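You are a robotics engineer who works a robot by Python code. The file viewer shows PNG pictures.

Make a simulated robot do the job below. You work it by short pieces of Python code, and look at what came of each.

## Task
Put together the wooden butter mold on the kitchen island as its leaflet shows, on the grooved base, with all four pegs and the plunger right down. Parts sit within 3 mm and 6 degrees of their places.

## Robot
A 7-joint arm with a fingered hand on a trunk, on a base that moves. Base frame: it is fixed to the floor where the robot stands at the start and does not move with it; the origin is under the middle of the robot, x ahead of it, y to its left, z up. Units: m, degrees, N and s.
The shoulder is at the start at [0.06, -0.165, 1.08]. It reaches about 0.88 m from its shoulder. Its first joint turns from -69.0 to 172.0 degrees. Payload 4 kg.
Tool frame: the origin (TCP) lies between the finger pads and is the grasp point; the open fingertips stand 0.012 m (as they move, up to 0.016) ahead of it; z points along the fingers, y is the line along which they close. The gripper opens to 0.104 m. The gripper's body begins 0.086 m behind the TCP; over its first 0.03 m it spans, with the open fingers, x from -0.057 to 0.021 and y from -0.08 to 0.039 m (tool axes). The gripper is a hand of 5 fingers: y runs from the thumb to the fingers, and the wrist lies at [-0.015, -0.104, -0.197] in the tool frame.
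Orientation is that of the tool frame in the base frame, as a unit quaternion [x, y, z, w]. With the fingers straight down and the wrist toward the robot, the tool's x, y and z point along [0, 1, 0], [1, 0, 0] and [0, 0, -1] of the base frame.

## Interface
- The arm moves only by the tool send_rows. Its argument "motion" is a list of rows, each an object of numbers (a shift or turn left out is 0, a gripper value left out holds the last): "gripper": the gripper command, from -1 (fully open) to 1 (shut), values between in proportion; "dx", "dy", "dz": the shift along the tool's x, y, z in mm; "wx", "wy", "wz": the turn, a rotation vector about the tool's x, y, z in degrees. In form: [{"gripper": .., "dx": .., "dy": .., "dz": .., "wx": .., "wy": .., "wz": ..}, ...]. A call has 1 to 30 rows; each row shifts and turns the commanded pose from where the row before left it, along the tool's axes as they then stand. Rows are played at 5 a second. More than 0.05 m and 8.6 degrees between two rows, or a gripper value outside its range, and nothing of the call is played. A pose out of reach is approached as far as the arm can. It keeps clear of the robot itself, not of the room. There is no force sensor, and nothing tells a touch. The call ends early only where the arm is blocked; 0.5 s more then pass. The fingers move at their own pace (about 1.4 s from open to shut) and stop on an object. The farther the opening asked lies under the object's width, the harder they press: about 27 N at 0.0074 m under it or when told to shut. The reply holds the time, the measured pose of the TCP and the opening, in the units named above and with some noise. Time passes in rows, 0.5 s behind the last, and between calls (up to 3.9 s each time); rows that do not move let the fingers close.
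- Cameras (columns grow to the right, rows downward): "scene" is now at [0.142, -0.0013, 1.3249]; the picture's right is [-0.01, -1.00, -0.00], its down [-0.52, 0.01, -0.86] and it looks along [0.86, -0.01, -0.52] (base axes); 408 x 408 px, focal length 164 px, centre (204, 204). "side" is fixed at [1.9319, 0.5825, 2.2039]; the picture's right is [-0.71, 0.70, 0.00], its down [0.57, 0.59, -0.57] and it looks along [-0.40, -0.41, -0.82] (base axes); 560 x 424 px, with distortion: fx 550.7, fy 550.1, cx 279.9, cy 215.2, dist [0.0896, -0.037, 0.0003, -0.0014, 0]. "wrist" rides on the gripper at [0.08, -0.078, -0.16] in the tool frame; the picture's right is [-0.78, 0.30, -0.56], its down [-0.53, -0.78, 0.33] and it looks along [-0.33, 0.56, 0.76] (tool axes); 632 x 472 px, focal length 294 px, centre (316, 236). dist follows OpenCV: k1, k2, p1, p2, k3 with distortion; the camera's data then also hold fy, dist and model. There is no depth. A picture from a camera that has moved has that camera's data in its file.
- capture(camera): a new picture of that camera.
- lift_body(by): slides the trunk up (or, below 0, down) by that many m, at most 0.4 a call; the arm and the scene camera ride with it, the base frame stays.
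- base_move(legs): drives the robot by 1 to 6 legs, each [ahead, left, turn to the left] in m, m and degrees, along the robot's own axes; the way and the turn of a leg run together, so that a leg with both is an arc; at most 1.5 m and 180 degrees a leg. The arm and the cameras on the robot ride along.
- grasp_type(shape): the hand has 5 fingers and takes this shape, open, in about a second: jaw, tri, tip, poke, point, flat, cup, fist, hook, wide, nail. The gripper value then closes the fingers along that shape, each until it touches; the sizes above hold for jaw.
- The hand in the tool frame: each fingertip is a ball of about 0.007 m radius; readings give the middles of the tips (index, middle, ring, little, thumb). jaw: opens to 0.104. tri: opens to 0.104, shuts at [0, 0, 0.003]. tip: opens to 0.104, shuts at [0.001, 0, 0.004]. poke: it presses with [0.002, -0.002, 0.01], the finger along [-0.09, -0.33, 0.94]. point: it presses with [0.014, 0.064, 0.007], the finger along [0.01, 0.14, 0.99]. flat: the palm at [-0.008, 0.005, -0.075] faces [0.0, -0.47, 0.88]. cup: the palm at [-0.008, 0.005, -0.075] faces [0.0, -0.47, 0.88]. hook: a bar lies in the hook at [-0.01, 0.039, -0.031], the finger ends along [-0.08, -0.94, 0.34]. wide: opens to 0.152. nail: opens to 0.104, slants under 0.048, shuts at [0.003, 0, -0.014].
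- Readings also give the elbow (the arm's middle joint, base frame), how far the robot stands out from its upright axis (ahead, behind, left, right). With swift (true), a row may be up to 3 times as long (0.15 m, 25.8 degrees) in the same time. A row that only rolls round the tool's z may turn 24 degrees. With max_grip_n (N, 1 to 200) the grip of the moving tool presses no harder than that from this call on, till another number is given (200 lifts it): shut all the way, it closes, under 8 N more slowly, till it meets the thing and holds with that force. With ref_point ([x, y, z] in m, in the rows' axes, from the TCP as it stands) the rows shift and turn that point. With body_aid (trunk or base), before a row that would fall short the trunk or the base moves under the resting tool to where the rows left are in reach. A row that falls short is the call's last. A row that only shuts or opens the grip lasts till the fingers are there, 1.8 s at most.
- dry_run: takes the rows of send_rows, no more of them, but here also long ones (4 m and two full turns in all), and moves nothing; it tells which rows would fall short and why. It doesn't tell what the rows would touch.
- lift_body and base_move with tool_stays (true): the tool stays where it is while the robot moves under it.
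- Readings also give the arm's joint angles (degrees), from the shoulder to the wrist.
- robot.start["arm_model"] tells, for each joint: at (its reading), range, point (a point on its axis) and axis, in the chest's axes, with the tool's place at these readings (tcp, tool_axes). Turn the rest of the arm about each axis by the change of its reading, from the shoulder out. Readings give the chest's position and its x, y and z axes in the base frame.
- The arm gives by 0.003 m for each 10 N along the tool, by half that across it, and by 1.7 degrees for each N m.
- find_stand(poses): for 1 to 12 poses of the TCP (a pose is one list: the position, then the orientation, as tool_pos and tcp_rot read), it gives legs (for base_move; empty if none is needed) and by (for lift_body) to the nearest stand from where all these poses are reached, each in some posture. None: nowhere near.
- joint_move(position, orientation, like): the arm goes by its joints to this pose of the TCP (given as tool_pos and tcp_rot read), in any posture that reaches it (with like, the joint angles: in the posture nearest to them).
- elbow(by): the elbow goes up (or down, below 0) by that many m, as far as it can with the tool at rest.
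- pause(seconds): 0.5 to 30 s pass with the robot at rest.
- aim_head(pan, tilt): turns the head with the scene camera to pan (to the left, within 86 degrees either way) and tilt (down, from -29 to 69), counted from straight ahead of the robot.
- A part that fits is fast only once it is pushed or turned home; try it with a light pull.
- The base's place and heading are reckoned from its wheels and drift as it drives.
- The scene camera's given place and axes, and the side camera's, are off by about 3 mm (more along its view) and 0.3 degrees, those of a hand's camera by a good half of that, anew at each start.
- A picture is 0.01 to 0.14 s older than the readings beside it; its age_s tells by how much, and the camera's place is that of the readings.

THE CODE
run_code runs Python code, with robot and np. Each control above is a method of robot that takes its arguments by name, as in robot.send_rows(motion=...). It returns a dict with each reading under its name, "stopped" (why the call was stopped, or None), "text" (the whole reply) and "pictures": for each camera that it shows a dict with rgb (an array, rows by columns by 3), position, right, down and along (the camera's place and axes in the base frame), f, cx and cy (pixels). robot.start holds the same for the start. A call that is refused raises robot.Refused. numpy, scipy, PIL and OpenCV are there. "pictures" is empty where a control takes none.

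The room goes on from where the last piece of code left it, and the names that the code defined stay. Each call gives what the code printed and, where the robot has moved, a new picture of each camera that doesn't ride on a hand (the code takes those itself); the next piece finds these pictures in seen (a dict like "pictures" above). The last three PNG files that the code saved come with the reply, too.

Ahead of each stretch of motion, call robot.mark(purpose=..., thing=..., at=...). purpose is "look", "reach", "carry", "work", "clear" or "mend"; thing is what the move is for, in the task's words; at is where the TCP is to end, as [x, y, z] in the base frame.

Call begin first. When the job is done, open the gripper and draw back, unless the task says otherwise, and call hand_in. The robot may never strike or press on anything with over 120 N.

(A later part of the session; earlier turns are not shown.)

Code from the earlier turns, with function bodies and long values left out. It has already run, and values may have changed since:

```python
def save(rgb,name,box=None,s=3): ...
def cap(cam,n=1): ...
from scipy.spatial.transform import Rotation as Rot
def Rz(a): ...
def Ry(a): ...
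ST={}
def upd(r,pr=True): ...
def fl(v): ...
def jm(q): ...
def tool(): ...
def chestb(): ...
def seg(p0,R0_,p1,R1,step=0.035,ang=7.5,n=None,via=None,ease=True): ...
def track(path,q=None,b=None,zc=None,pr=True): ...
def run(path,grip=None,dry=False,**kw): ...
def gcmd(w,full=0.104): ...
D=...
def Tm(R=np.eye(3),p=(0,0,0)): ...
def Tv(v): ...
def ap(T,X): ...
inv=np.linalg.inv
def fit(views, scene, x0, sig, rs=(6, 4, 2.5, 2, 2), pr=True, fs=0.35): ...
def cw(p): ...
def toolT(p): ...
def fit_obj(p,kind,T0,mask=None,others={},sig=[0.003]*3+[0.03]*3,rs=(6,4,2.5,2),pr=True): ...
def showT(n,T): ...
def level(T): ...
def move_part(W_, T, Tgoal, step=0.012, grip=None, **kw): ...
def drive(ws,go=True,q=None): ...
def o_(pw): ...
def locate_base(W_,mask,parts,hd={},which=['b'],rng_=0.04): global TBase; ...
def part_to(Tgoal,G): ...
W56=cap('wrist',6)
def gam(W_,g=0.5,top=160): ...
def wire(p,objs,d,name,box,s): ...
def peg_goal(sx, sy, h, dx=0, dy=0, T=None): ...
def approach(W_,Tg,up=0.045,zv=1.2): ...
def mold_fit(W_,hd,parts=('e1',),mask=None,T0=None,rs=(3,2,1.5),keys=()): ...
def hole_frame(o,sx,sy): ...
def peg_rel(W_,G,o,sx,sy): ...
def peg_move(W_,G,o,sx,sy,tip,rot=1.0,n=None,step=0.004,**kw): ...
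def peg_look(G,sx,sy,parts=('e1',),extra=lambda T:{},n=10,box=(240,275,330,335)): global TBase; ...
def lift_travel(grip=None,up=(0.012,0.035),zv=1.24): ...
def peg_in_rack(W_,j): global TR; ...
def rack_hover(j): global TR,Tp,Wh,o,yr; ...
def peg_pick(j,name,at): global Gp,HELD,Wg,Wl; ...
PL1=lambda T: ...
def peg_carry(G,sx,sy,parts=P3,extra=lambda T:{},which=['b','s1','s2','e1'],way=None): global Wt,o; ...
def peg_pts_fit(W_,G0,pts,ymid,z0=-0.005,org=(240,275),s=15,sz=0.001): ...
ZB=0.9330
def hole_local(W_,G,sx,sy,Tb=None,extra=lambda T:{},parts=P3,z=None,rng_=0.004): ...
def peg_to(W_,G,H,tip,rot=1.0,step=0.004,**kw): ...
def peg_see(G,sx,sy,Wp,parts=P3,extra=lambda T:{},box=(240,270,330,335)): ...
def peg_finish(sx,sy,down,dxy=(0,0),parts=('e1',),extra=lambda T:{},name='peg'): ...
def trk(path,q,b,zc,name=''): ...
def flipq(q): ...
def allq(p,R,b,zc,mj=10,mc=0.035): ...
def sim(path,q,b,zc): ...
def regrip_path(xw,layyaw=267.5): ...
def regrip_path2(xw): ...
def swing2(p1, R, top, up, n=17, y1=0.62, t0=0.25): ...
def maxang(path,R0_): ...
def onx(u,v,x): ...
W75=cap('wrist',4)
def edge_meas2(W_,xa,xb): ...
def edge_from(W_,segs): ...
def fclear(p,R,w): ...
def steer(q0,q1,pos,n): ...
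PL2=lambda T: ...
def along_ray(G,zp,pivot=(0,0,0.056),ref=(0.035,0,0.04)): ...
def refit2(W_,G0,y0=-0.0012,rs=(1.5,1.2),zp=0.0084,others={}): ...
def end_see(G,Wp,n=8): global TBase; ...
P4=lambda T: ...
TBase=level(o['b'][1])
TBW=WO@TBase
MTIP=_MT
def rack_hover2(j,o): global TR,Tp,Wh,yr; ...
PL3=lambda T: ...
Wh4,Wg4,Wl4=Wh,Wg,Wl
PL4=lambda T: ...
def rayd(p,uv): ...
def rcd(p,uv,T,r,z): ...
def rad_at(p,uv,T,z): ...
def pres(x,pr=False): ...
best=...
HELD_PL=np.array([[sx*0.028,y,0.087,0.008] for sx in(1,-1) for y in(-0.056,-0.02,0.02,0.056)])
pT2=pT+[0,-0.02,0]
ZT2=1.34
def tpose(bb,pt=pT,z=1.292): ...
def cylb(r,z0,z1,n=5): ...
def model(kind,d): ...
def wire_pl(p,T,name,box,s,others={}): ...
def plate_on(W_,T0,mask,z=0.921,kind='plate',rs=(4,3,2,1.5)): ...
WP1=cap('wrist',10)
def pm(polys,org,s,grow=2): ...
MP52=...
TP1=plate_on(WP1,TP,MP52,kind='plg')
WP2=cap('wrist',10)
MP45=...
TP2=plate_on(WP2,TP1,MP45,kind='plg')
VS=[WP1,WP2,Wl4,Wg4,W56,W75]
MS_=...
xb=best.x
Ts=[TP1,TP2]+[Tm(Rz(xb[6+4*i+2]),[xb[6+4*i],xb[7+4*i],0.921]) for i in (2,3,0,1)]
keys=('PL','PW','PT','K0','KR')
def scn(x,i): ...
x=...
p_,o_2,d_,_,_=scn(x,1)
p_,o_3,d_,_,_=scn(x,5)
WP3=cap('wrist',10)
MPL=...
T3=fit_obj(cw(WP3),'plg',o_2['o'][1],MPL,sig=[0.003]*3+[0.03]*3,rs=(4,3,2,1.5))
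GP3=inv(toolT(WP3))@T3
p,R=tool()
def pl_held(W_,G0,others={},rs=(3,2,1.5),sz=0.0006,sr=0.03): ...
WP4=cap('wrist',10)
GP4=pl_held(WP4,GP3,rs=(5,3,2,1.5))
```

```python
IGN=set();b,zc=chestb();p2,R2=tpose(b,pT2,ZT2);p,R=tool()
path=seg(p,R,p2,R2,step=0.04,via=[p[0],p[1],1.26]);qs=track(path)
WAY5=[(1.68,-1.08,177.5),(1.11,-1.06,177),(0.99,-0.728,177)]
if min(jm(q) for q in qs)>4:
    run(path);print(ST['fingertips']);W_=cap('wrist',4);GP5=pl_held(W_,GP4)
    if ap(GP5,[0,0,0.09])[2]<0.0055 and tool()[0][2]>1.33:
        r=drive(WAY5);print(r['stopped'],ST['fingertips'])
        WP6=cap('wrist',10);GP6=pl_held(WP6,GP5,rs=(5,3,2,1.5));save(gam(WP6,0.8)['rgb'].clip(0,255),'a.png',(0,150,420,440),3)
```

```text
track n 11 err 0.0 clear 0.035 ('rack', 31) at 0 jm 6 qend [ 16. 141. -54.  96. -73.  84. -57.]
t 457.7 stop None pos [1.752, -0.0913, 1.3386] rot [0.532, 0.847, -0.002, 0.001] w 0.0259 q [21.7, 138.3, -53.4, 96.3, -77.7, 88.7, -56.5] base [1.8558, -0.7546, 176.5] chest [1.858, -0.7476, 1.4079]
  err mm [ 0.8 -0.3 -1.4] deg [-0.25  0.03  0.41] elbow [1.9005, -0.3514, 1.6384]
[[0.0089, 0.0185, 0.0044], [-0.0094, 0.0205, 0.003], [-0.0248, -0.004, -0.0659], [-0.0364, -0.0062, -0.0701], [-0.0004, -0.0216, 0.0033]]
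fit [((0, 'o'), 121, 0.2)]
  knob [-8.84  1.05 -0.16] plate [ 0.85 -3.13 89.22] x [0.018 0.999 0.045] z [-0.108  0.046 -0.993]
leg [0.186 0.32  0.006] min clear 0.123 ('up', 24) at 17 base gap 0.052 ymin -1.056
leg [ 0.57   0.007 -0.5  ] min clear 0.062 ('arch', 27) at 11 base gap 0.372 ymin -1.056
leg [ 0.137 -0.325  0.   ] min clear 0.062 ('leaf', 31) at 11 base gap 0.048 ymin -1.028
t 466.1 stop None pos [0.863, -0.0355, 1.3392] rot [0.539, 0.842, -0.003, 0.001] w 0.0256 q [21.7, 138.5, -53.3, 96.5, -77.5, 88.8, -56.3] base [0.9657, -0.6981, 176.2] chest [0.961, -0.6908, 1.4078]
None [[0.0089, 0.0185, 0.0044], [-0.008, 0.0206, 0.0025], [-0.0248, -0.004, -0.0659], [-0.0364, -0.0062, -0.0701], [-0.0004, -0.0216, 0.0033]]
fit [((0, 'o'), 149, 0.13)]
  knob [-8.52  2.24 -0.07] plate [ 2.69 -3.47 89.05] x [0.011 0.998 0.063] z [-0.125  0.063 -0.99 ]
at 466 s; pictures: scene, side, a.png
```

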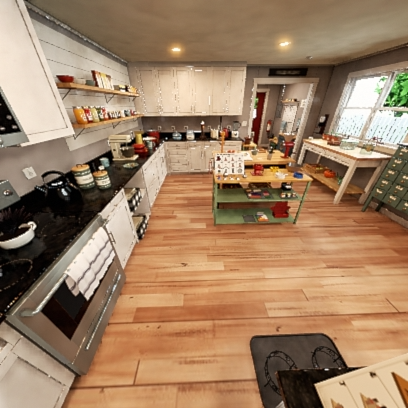

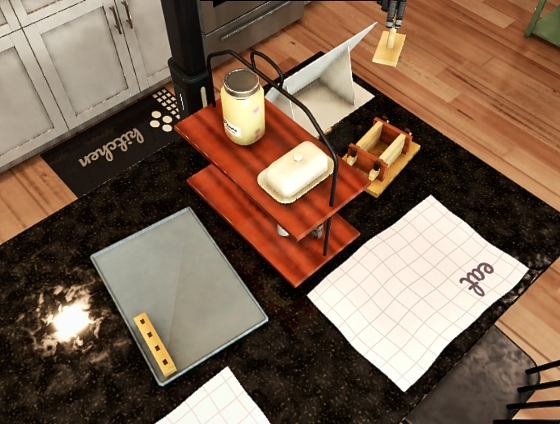

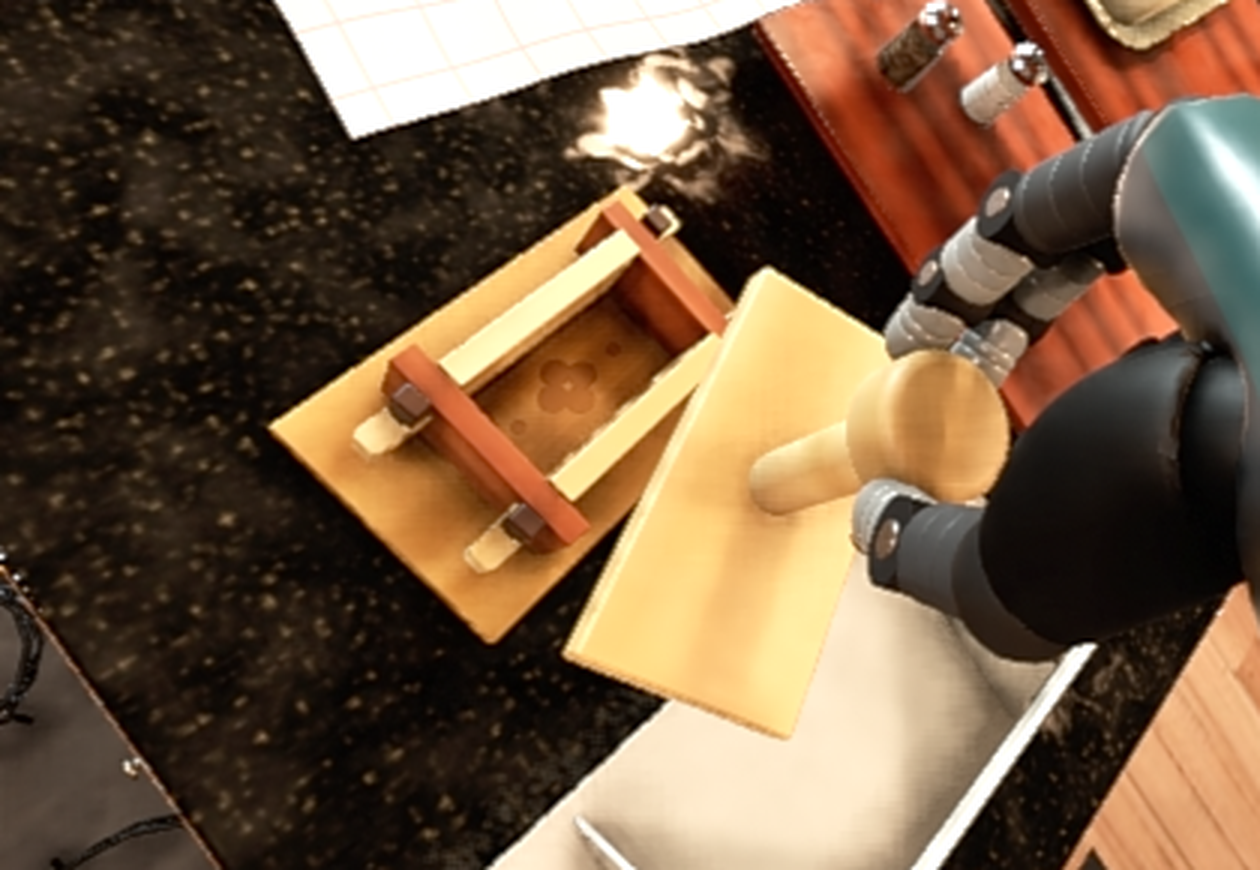

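```python
wire_pl(cw(WP6),toolT(WP6)@GP4,'a.png',(175,225,345,405),7)
save(WP6['rgb'].clip(0,255),'b.png',(180,335,280,405),14)
save(WP6['rgb'].clip(0,255),'c.png',(225,230,340,330),11)
```

```text
at 466 s; pictures: a.png, b.png, c.png
```

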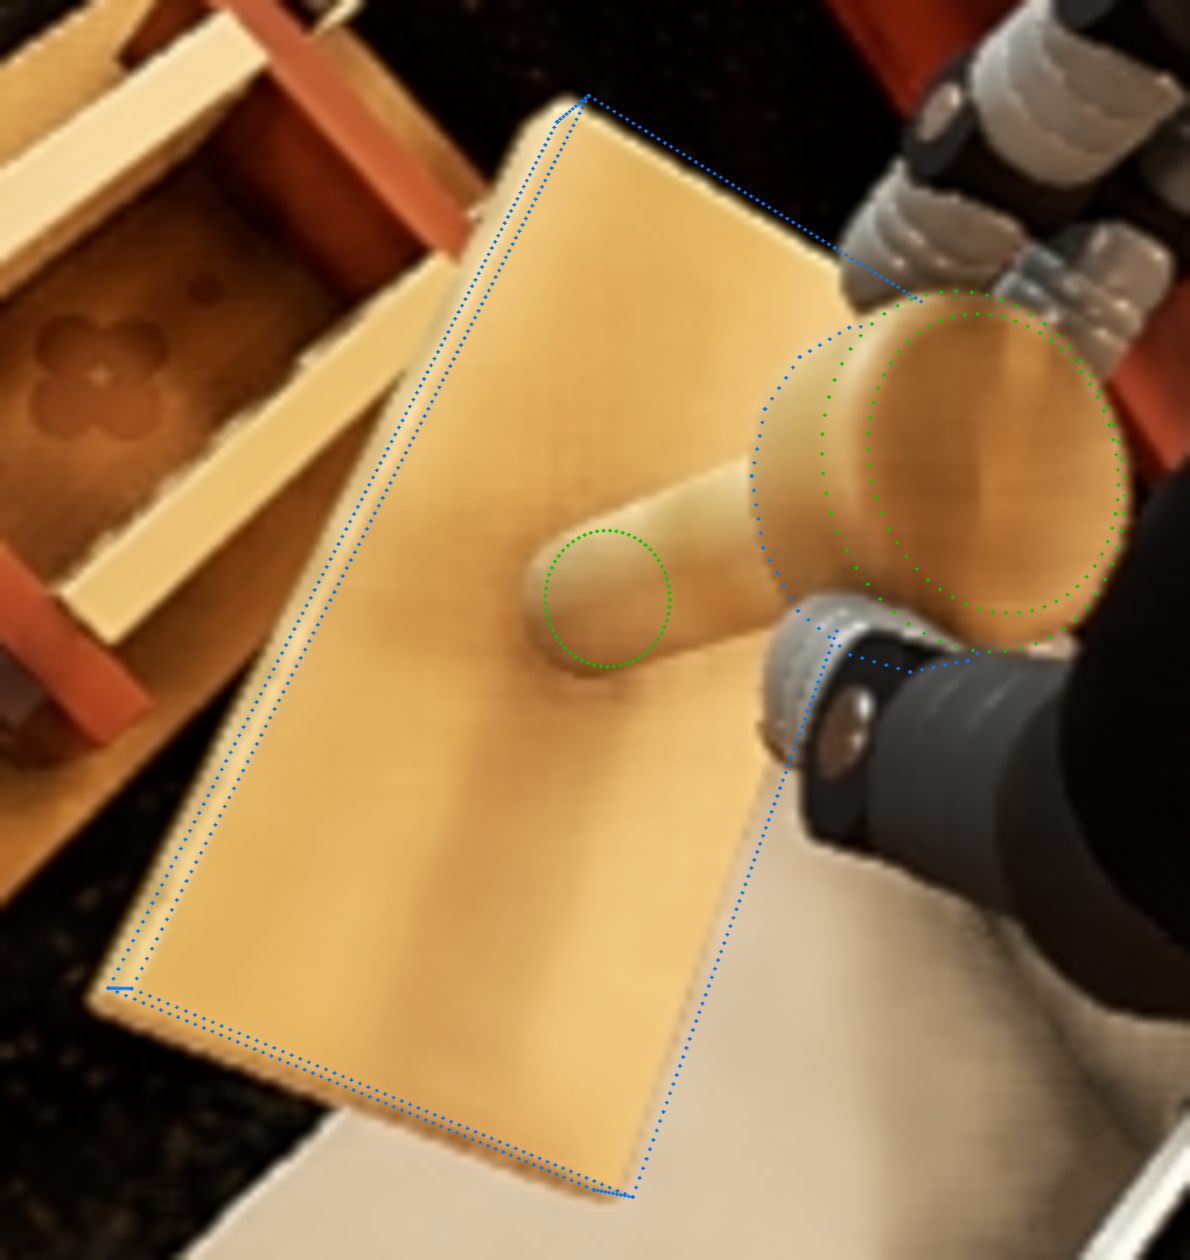

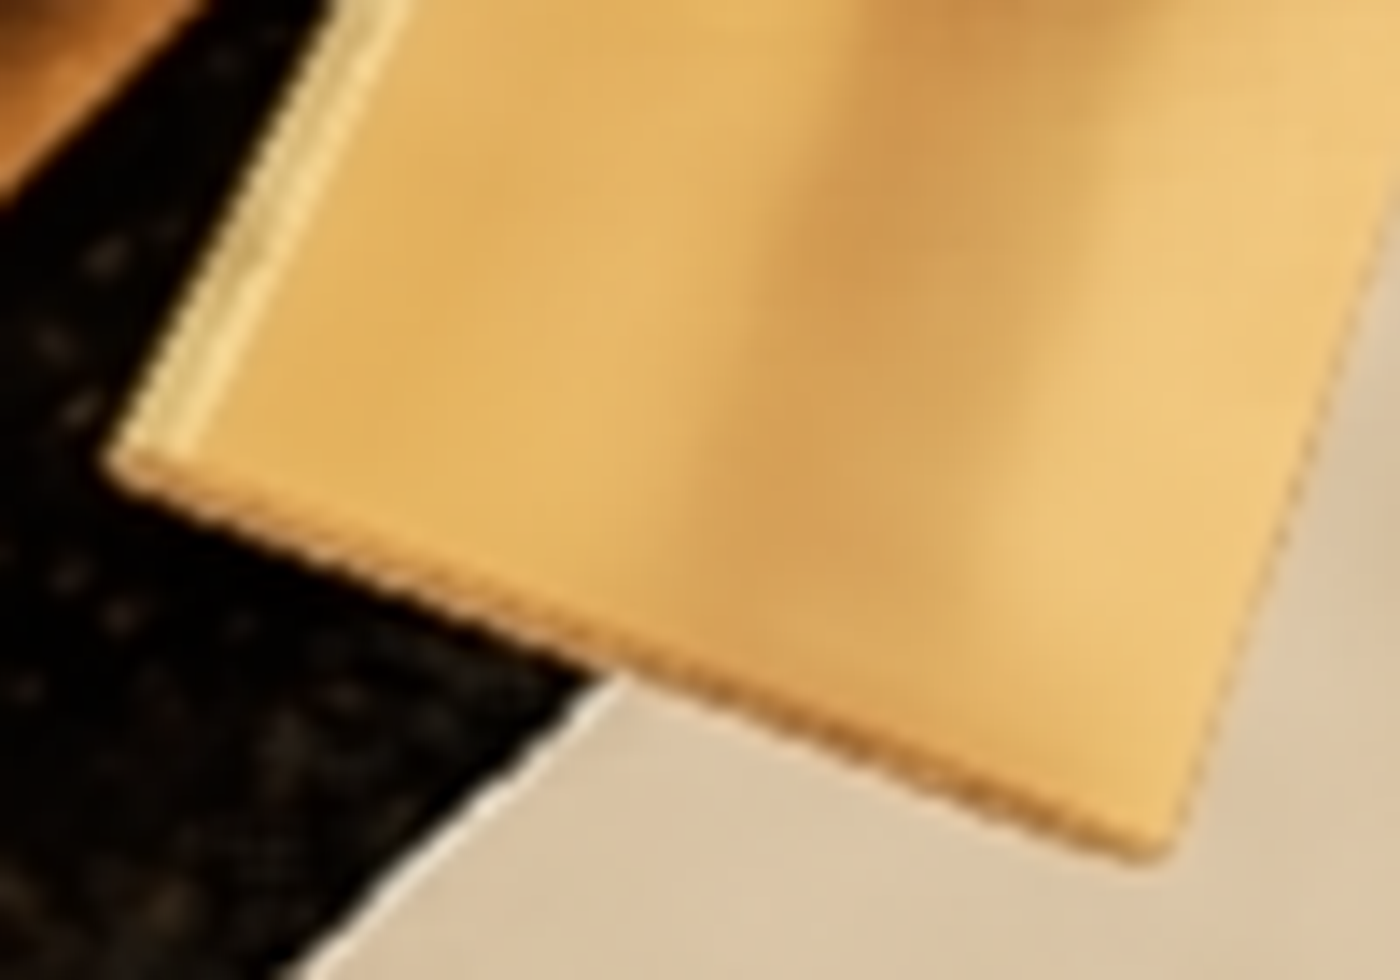

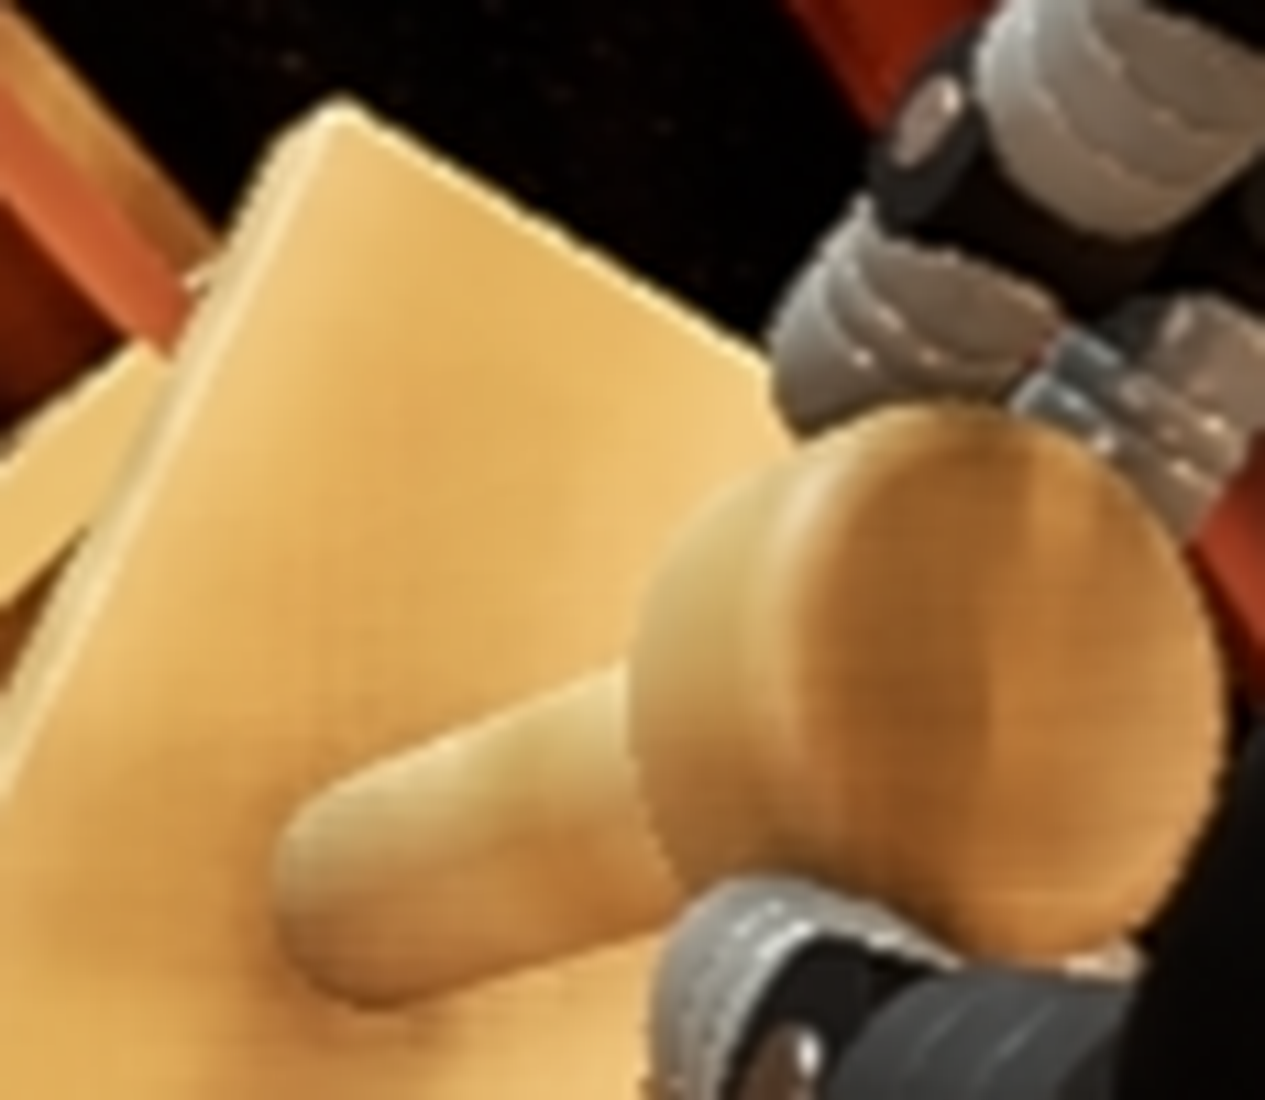

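```python
_model4=model
def model(kind,d):
    if kind!='psil': return _model4(kind,d)
    E0,B=_model4('plg',d);a=d['PL']/2;b=d['PW']/2;t=d['PT'];r=d['SR']
    E=[([a,-b,t],[a,b,t]),([-a,-b,t],[a,-b,t]),([-a,b,0],[a,b,0]),([-a,-b,0],[-a,b,0])]
    c=np.array([-0.078,0.08]);an=np.arctan2(c[1],c[0]);da=np.arccos(r/np.linalg.norm(c))
    for s in(1,-1): q=r*np.array([np.cos(an+s*da),np.sin(an+s*da)]);E.append(([*q,t+0.002],[*q,d['K0']]))
    B=[B[0]]+cylb(r-0.001,t,d['K0'],3)+cylb(d['KR'],d['K0'],d['K1']-0.001,6)
    return np.vstack([np.array(E,float),E0[12:]]),np.array(B,float)
KN=np.array([-0.0008,-0.0007,0.0038])
def pl_held(W_,G0,others={},rs=(3,2,1.5),sk=0.0003,keys=(),pr=True):
    Tt=toolT(W_);p=cw(W_);Pv=Tm(p=[0,0,0.09]);G0=G0.copy();G0[:3,3]+=KN-ap(G0,[0,0,0.09])
    x=fit([p],lambda x,i:(p,dict(others,o=('psil',Tt@G0@Pv@Tv(x[:6])@inv(Pv))),dict(D,**dict(zip(keys,x[6:]))),['o'],MPL),np.r_[np.zeros(6),[D[k] for k in keys]],[sk,sk,sk,0.03,0.03,0.05]+[0.001]*len(keys),rs=rs,pr=pr);G=G0@Pv@Tv(x[:6])@inv(Pv)
    print('  knob',np.round(ap(G,[0,0,0.09])*1000,2),'plate',np.round(G[:3,3]*1000,2),'x',np.round(G[:3,0],3),'z',np.round(G[:3,2],3),dict(zip(keys,np.round(x[6:]*1000,2))));return G
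D['SR']=0.0088
for W_ in (WP3,WP4): _=pl_held(W_,GP4,keys=('PL','PW','SR'));_=pl_held(W_,GP4)
G0=GP4@Tm(p=[0,0,0.09])@Tv([0,0,0,0.025,0,0])@Tm(p=[0,0,-0.09]);print(np.round(G0[:3,3]*1000,1))
_=pl_held(WP6,G0,keys=('PL','PW','SR'));GP6=pl_held(WP6,G0)
MPLH=MPL|pm([[(900,0),(1260,0),(1260,700),(960,650),(960,400)]],(0,150),3)
o=locate_base(WP6,MPLH,lambda T:dict(P4(T),**PL4(T)),hd={'o':('psil',toolT(WP6)@GP6)},which=['b','s1','s2','e1','e2'],rng_=0.03)
wire(cw(WP6),o,D,'a.png',(80,200,345,405),5)
```

```text
fit [((0, 'o'), 111, 0.12)]
  knob [-0.73 -0.63  3.81] plate [-1.81 -0.77 93.81] x [0.014 1.    0.002] z [ 0.012  0.002 -1.   ] {'PL': np.float64(118.4), 'PW': np.float64(59.46), 'SR': np.float64(8.66)}
fit [((0, 'o'), 109, 0.19)]
  knob [-0.68 -0.47  3.91] plate [-3.02 -0.41 93.88] x [ 0.014  1.    -0.   ] z [ 0.026 -0.001 -1.   ] {}
fit [((0, 'o'), 110, 0.07)]
  knob [-0.73 -0.45  3.76] plate [-2.69 -0.77 93.73] x [0.006 1.    0.004] z [ 0.022  0.004 -1.   ] {'PL': np.float64(119.32), 'PW': np.float64(59.22), 'SR': np.float64(8.63)}
fit [((0, 'o'), 107, 0.46)]
  knob [-0.7  -0.61  3.73] plate [-3.4  -0.56 93.69] x [-0.013  1.    -0.001] z [ 0.03  -0.001 -1.   ] {}
[ 0.6 -0.3 93.8]
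fit [((0, 'o'), 116, 0.11)]
  knob [-0.51 -0.87  3.89] plate [ 0.77 -2.01 93.88] x [0.022 1.    0.012] z [-0.014  0.013 -1.   ] {'PL': np.float64(118.56), 'PW': np.float64(62.06), 'SR': np.float64(9.12)}
fit [((0, 'o'), 118, 0.14)]
  knob [-0.2  -1.17  3.17] plate [ 1.03 -2.27 93.16] x [0.023 1.    0.012] z [-0.014  0.012 -1.   ] {}
  coarse 0.78 0 -0.006 0.004
fit [((0, 'b'), 96, 0.18), ((0, 's1'), 71, 0.13), ((0, 's2'), 28, 0.12), ((0, 'e1'), 47, 0.27), ((0, 'e2'), 72, 0.3)]
  base p [930.1  38.4 934.9] axes x [ 0.994  0.112 -0.   ] y [-0.112  0.994  0.002] z [ 0.    -0.002  1.   ]
  robot in world [ 0.988 -0.728] 176.7
at 466 s; pictures: a.png
```

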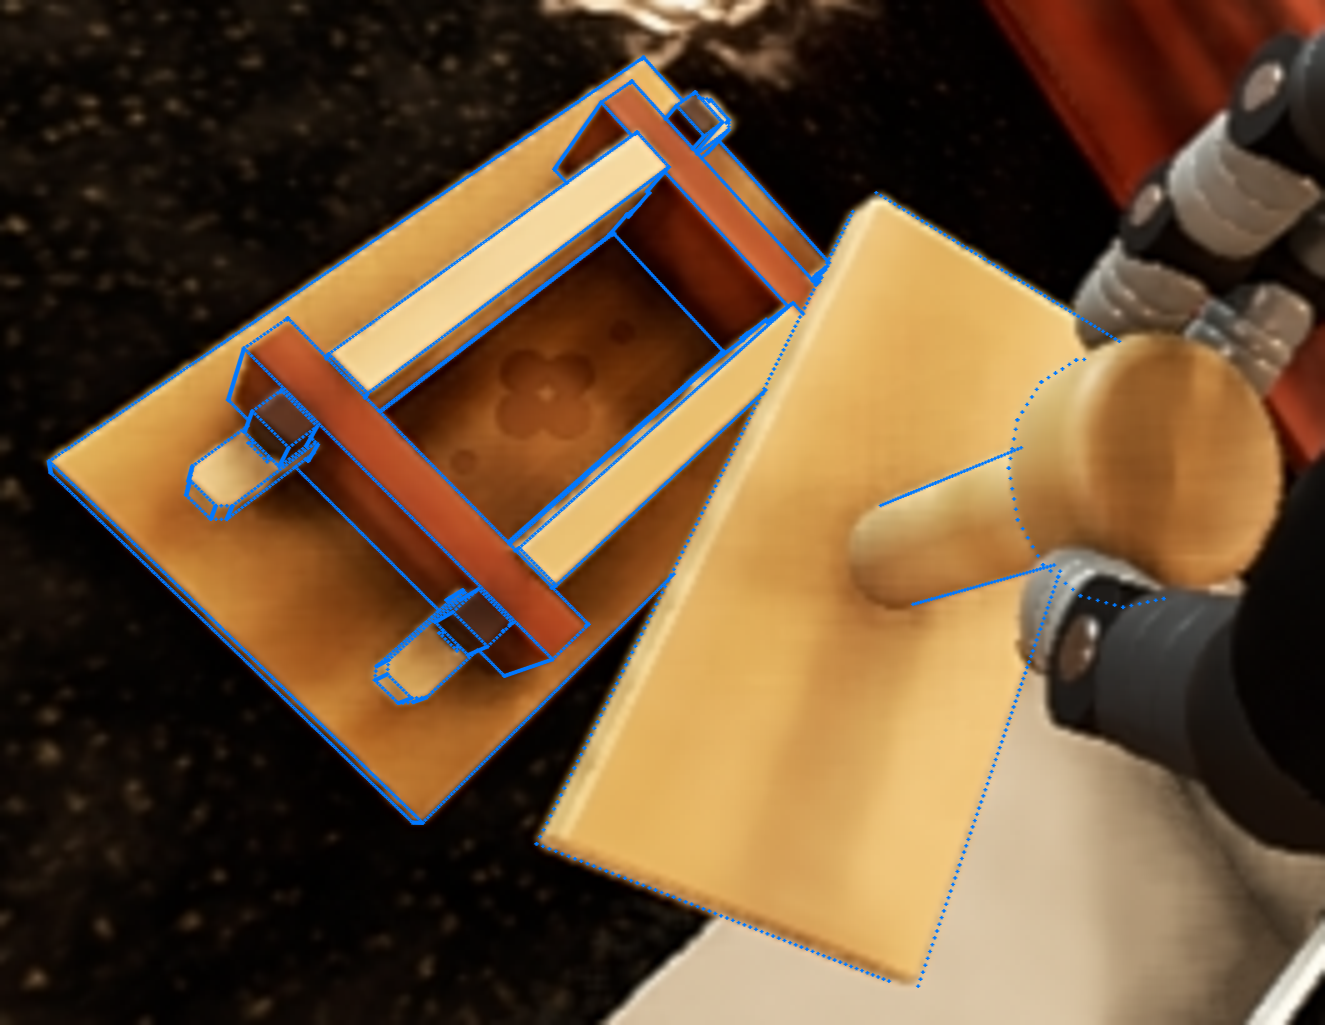

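```python
D['SR']=0.009
Tb=level(TBase);Tb[2,3]=ZB
path=approach(WP6,part_to(Tb@Tm(p=[0,0,0.075+0.009]),GP6),up=0.04,zv=1.3);qs=track(path)
if min(jm(q) for q in qs)>3:
    run(path);print(ST['fingertips']);WP7=cap('wrist',12)
    save(WP7['rgb'].clip(0,255),'a.png',(130,190,380,440),5)
```

```text
track n 11 err 0.0 clear 0.094 ('counter', 24) at 10 jm 10 qend [ 20. 109. -74.  73. -79.  75. -44.]
t 469.4 stop None pos [0.9304, 0.0397, 1.1101] rot [0.674, 0.739, 0.0, 0.007] w 0.0256 q [18.2, 110.0, -73.9, 72.4, -78.4, 74.7, -44.1] base [0.9608, -0.7002, 176.0] chest [0.9626, -0.6918, 1.4082]
  err mm [ 1.7  1.1 -0.1] deg [0.17 0.07 0.13] elbow [0.9643, -0.2079, 1.5042]
[[0.0089, 0.0185, 0.0044], [-0.0082, 0.021, 0.0043], [-0.0248, -0.004, -0.0659], [-0.0364, -0.0062, -0.0701], [-0.0004, -0.0216, 0.0033]]
at 469 s; pictures: scene, side, a.png
```

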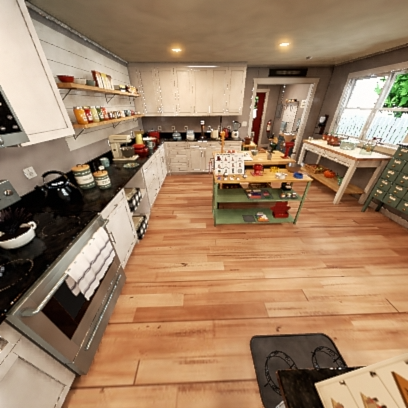

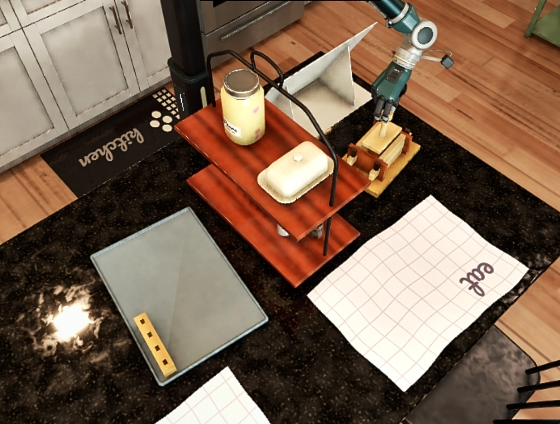

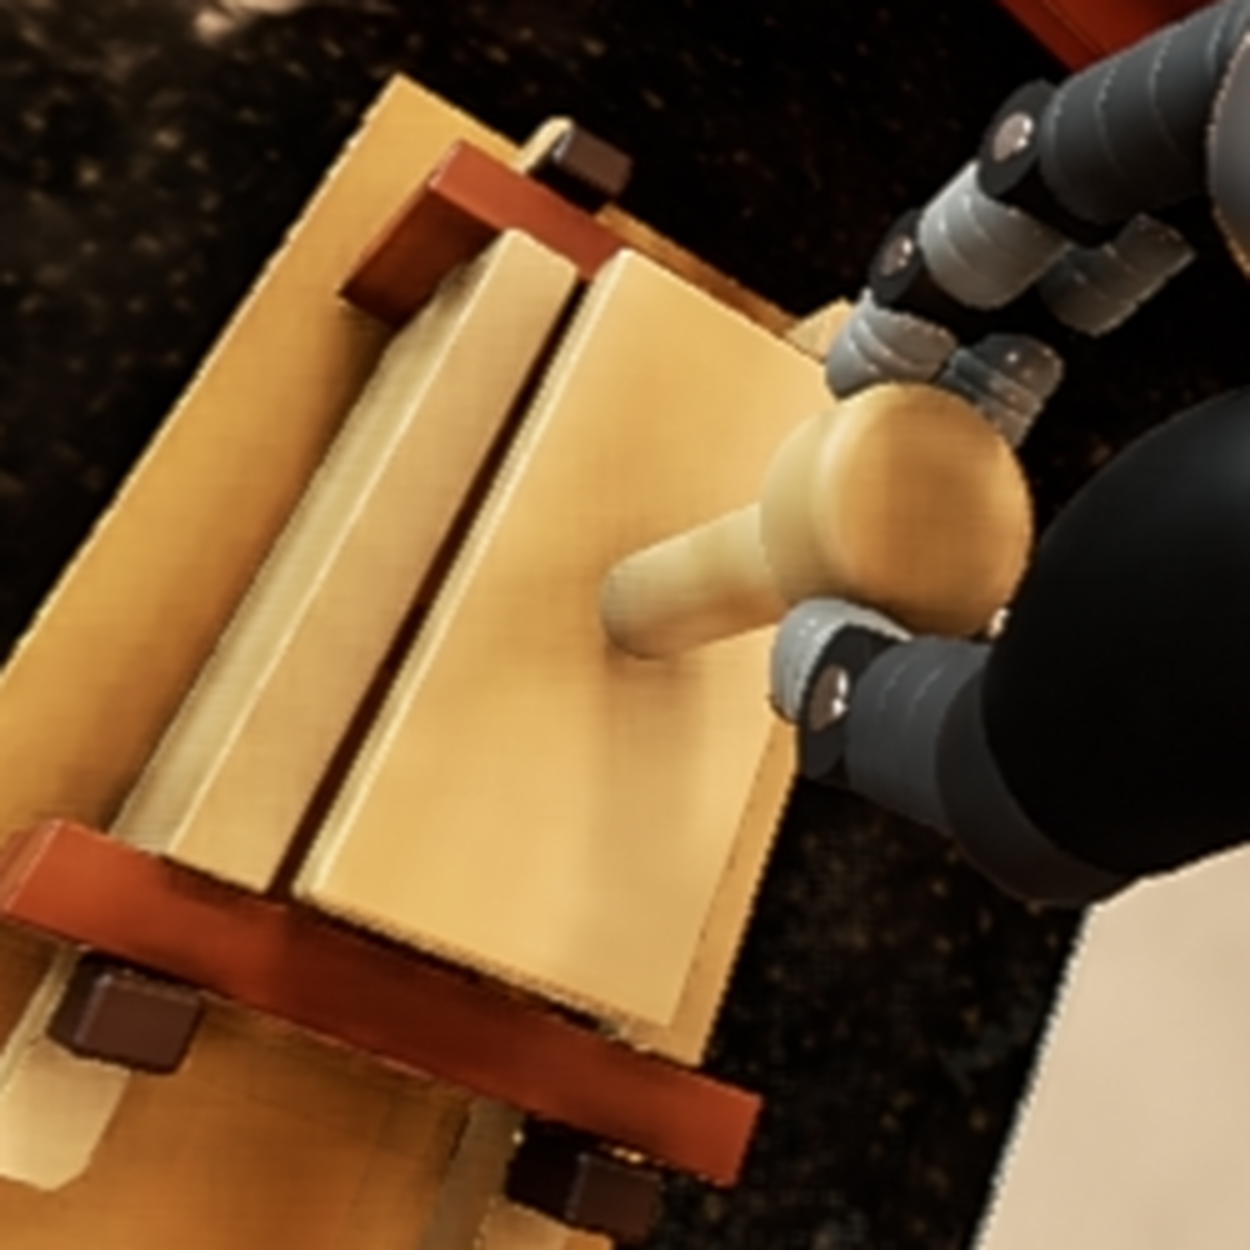

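```python
MPLH=pm([[(820,380),(860,230),(1030,70),(1250,0),(1250,850),(1080,915),(800,790),(765,700),(780,610),(830,590),(960,640),(1030,560),(1030,450),(900,380)]],(130,190),5)
def pl_look(W_,G0,box=(150,215,310,435),s=6):
    global TBase
    G=pl_held(W_,G0,rs=(2.5,2,1.5),sk=0.0002)
    hd={'o':('psil',toolT(W_)@G)};hd.update(PL4(TBase))
    o=mold_fit(W_,hd,('e1','e2'),mask=MPLH);TBase=level(o['b'][1]);Tb=o['b'][1];Ti=inv(Tb)
    # cavity frame from the four walls' inner faces
    s1=ap(Ti@o['s1'][1],np.array([[x,0.008,0.08] for x in(-0.06,0.06)]));s2=ap(Ti@o['s2'][1],np.array([[x,-0.008,0.08] for x in(-0.06,0.06)]))
    e1=ap(Ti@o['e1'][1],np.array([[x,0.007,0.07] for x in(-0.032,0.032)]));e2=ap(Ti@o['e2'][1],np.array([[x,-0.007,0.07] for x in(-0.032,0.032)]))
    print(' s1 y',np.round(s1[::-1,1]*1000,2),'s2 y',np.round(s2[::-1,1]*1000,2),'e1 x',np.round(e1[:,0]*1000,2),'e2 x',np.round(e2[:,0]*1000,2))
    E=Ti@toolT(W_)@G;print(' plate vs base',np.round(E[:3,3]*1000,2),'deg',np.round(np.degrees(Rot.from_matrix(E[:3,:3]).as_rotvec()),2))
    print(' corners',np.round(ap(E,np.array([[sx*0.059,sy*0.031,0] for sx in(-1,1) for sy in(1,-1)]))*1000,1).tolist())
    wire(cw(W_),{k:v for k,v in o.items() if k[0]!='g'},D,'a.png',box,s);return G,o,E
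GP7,o7,E7=pl_look(WP7,GP6)
save(WP7['rgb'].clip(0,255),'b.png',(155,345,290,420),10)
```

```text
fit [((0, 'o'), 117, 0.18)]
  knob [-0.6  -0.81  3.86] plate [ 0.75 -2.41 93.83] x [0.022 1.    0.017] z [-0.015  0.018 -1.   ] {}
fit [((0, 'b'), 254, 0.11), ((0, 's1'), 132, 0.12), ((0, 's2'), 52, 0.15), ((0, 'e1'), 38, 0.28), ((0, 'e2'), 57, 0.27)]
base [930.9  39.3 934.1] [-0.01 -0.01  6.39]
{}
parts dx,dy,yaw [[0.6, -0.16, 0.11], [-0.09, -0.18, 0.16], [-0.9, 0.07, -1.69], [-0.15, -1.44, -0.72]]
cams [[0.03, 0.03, -0.03, -0.03, -0.16, 0.01]]
 s1 y [31.73 31.95] s2 y [-32.35 -32.02] e1 x [58.16 60.05] e2 x [-60.55 -59.75]
 plate vs base [-0.14 -0.61 83.62] deg [ 0.36  0.5  -0.04]
 corners [[-59.1, 30.4, 84.3], [-59.2, -31.6, 83.9], [58.9, 30.3, 83.3], [58.8, -31.6, 82.9]]
at 469 s; pictures: a.png, b.png
```

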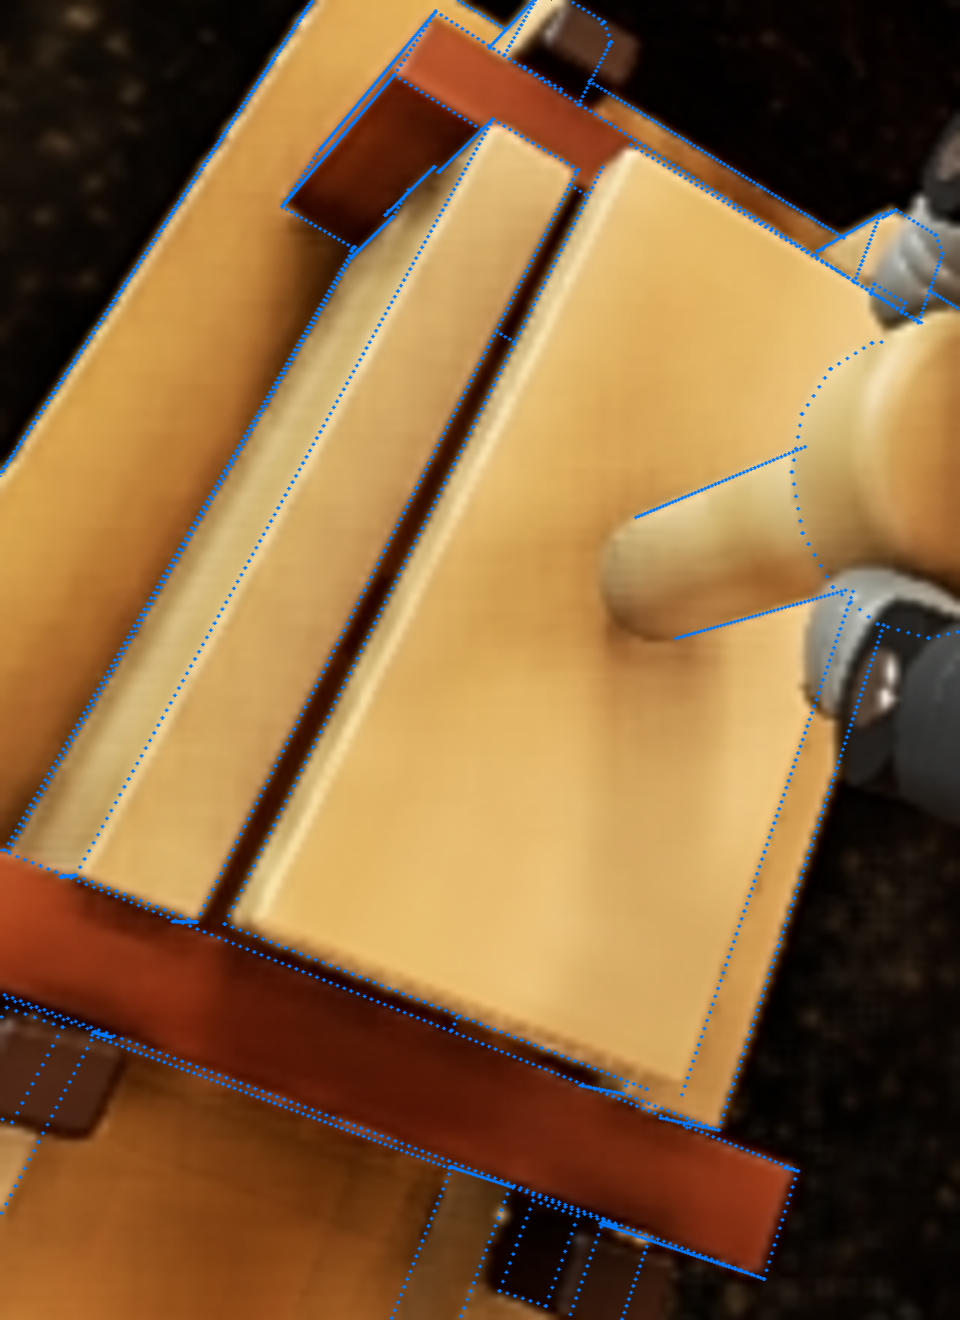

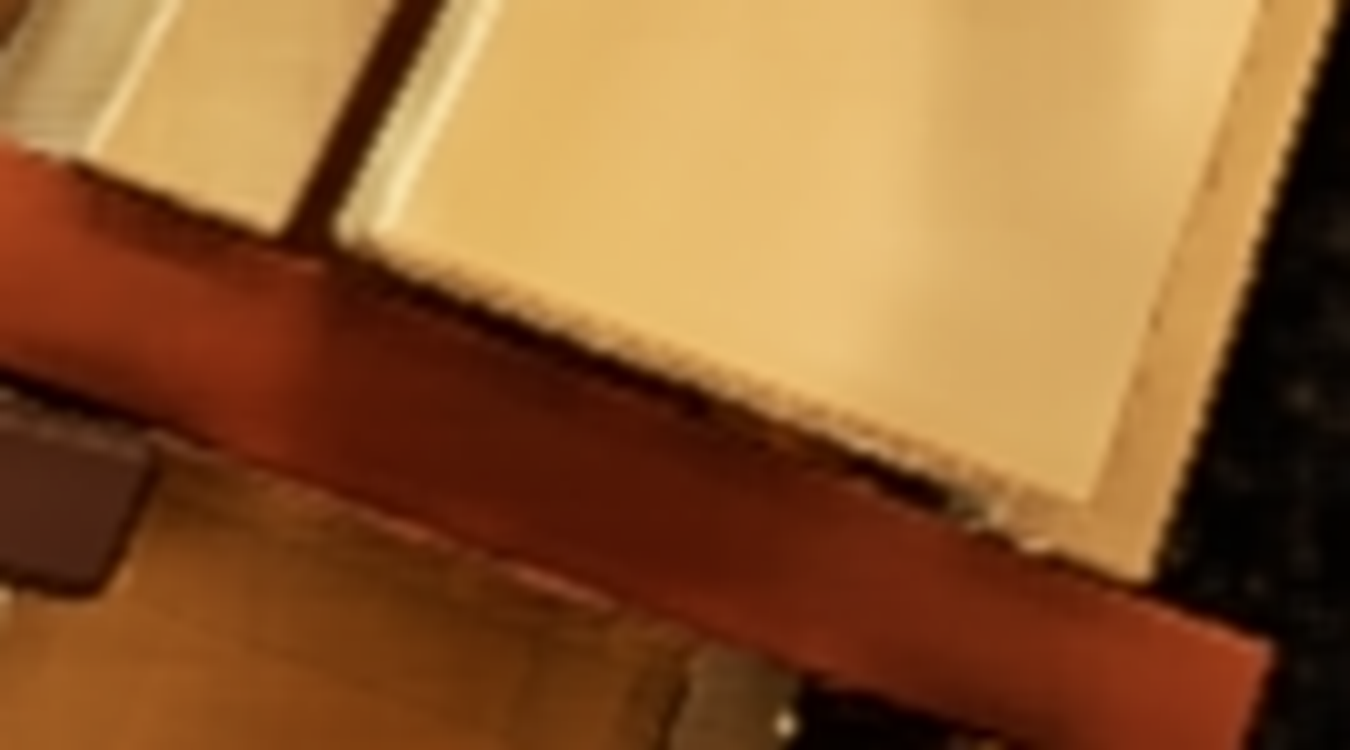

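```python
Tb=o7['b'][1];Tgoal=Tb@Tm(Rot.from_rotvec(np.radians([0.1,0.15,0.1])).as_matrix(),[0.0001,-0.0002,0.0768])
move_part(WP7,toolT(WP7)@GP7,Tgoal,step=0.004);print(ST['fingertips'])
WP8=cap('wrist',12);GP8,o8,E8=pl_look(WP8,GP7);save(WP8['rgb'].clip(0,255),'b.png',(155,345,290,420),10)
```

```text
t 470.2 stop None pos [0.9294, 0.0408, 1.1033] rot [0.674, 0.739, 0.002, 0.012] w 0.0254 q [17.8, 108.7, -73.5, 71.2, -78.9, 75.0, -44.1] base [0.9608, -0.7002, 176.0] chest [0.9624, -0.6916, 1.4082]
  err mm [-0.6  0.3  0. ] deg [ 0.01 -0.2  -0.14] elbow [0.9578, -0.205, 1.4957]
[[0.0089, 0.0185, 0.0044], [-0.0091, 0.0197, 0.0025], [-0.0248, -0.004, -0.0659], [-0.0364, -0.0062, -0.0701], [0.0009, -0.0217, 0.0021]]
fit [((0, 'o'), 115, 0.19)]
  knob [-0.51 -1.13  3.9 ] plate [-0.19 -2.42 93.89] x [-0.009  1.     0.014] z [-0.004  0.014 -1.   ] {}
fit [((0, 'b'), 91, 0.08), ((0, 's1'), 183, 0.16), ((0, 's2'), 48, 0.13), ((0, 'e1'), 37, 0.29), ((0, 'e2'), 61, 0.21)]
base [930.7  38.8 932.1] [-0.03  0.    6.29]
{}
parts dx,dy,yaw [[-0.82, 0.36, 0.04], [0.24, -0.13, 0.04], [0.06, 0.5, -0.12], [1.05, -0.52, -0.76]]
cams [[0.05, -0.04, -0.02, 0.08, -0.08, 0.11]]
 s1 y [32.32 32.39] s2 y [-32.17 -32.08] e1 x [59.99 60.13] e2 x [-59.38 -58.52]
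 plate vs base [-1.55  0.45 77.68] deg [-0.51 -0.33 -1.82]
 corners [[-59.5, 33.3, 77.1], [-61.5, -28.7, 77.6], [58.4, 29.6, 77.8], [56.4, -32.4, 78.3]]
at 470 s; pictures: scene, side, a.png, b.png
```

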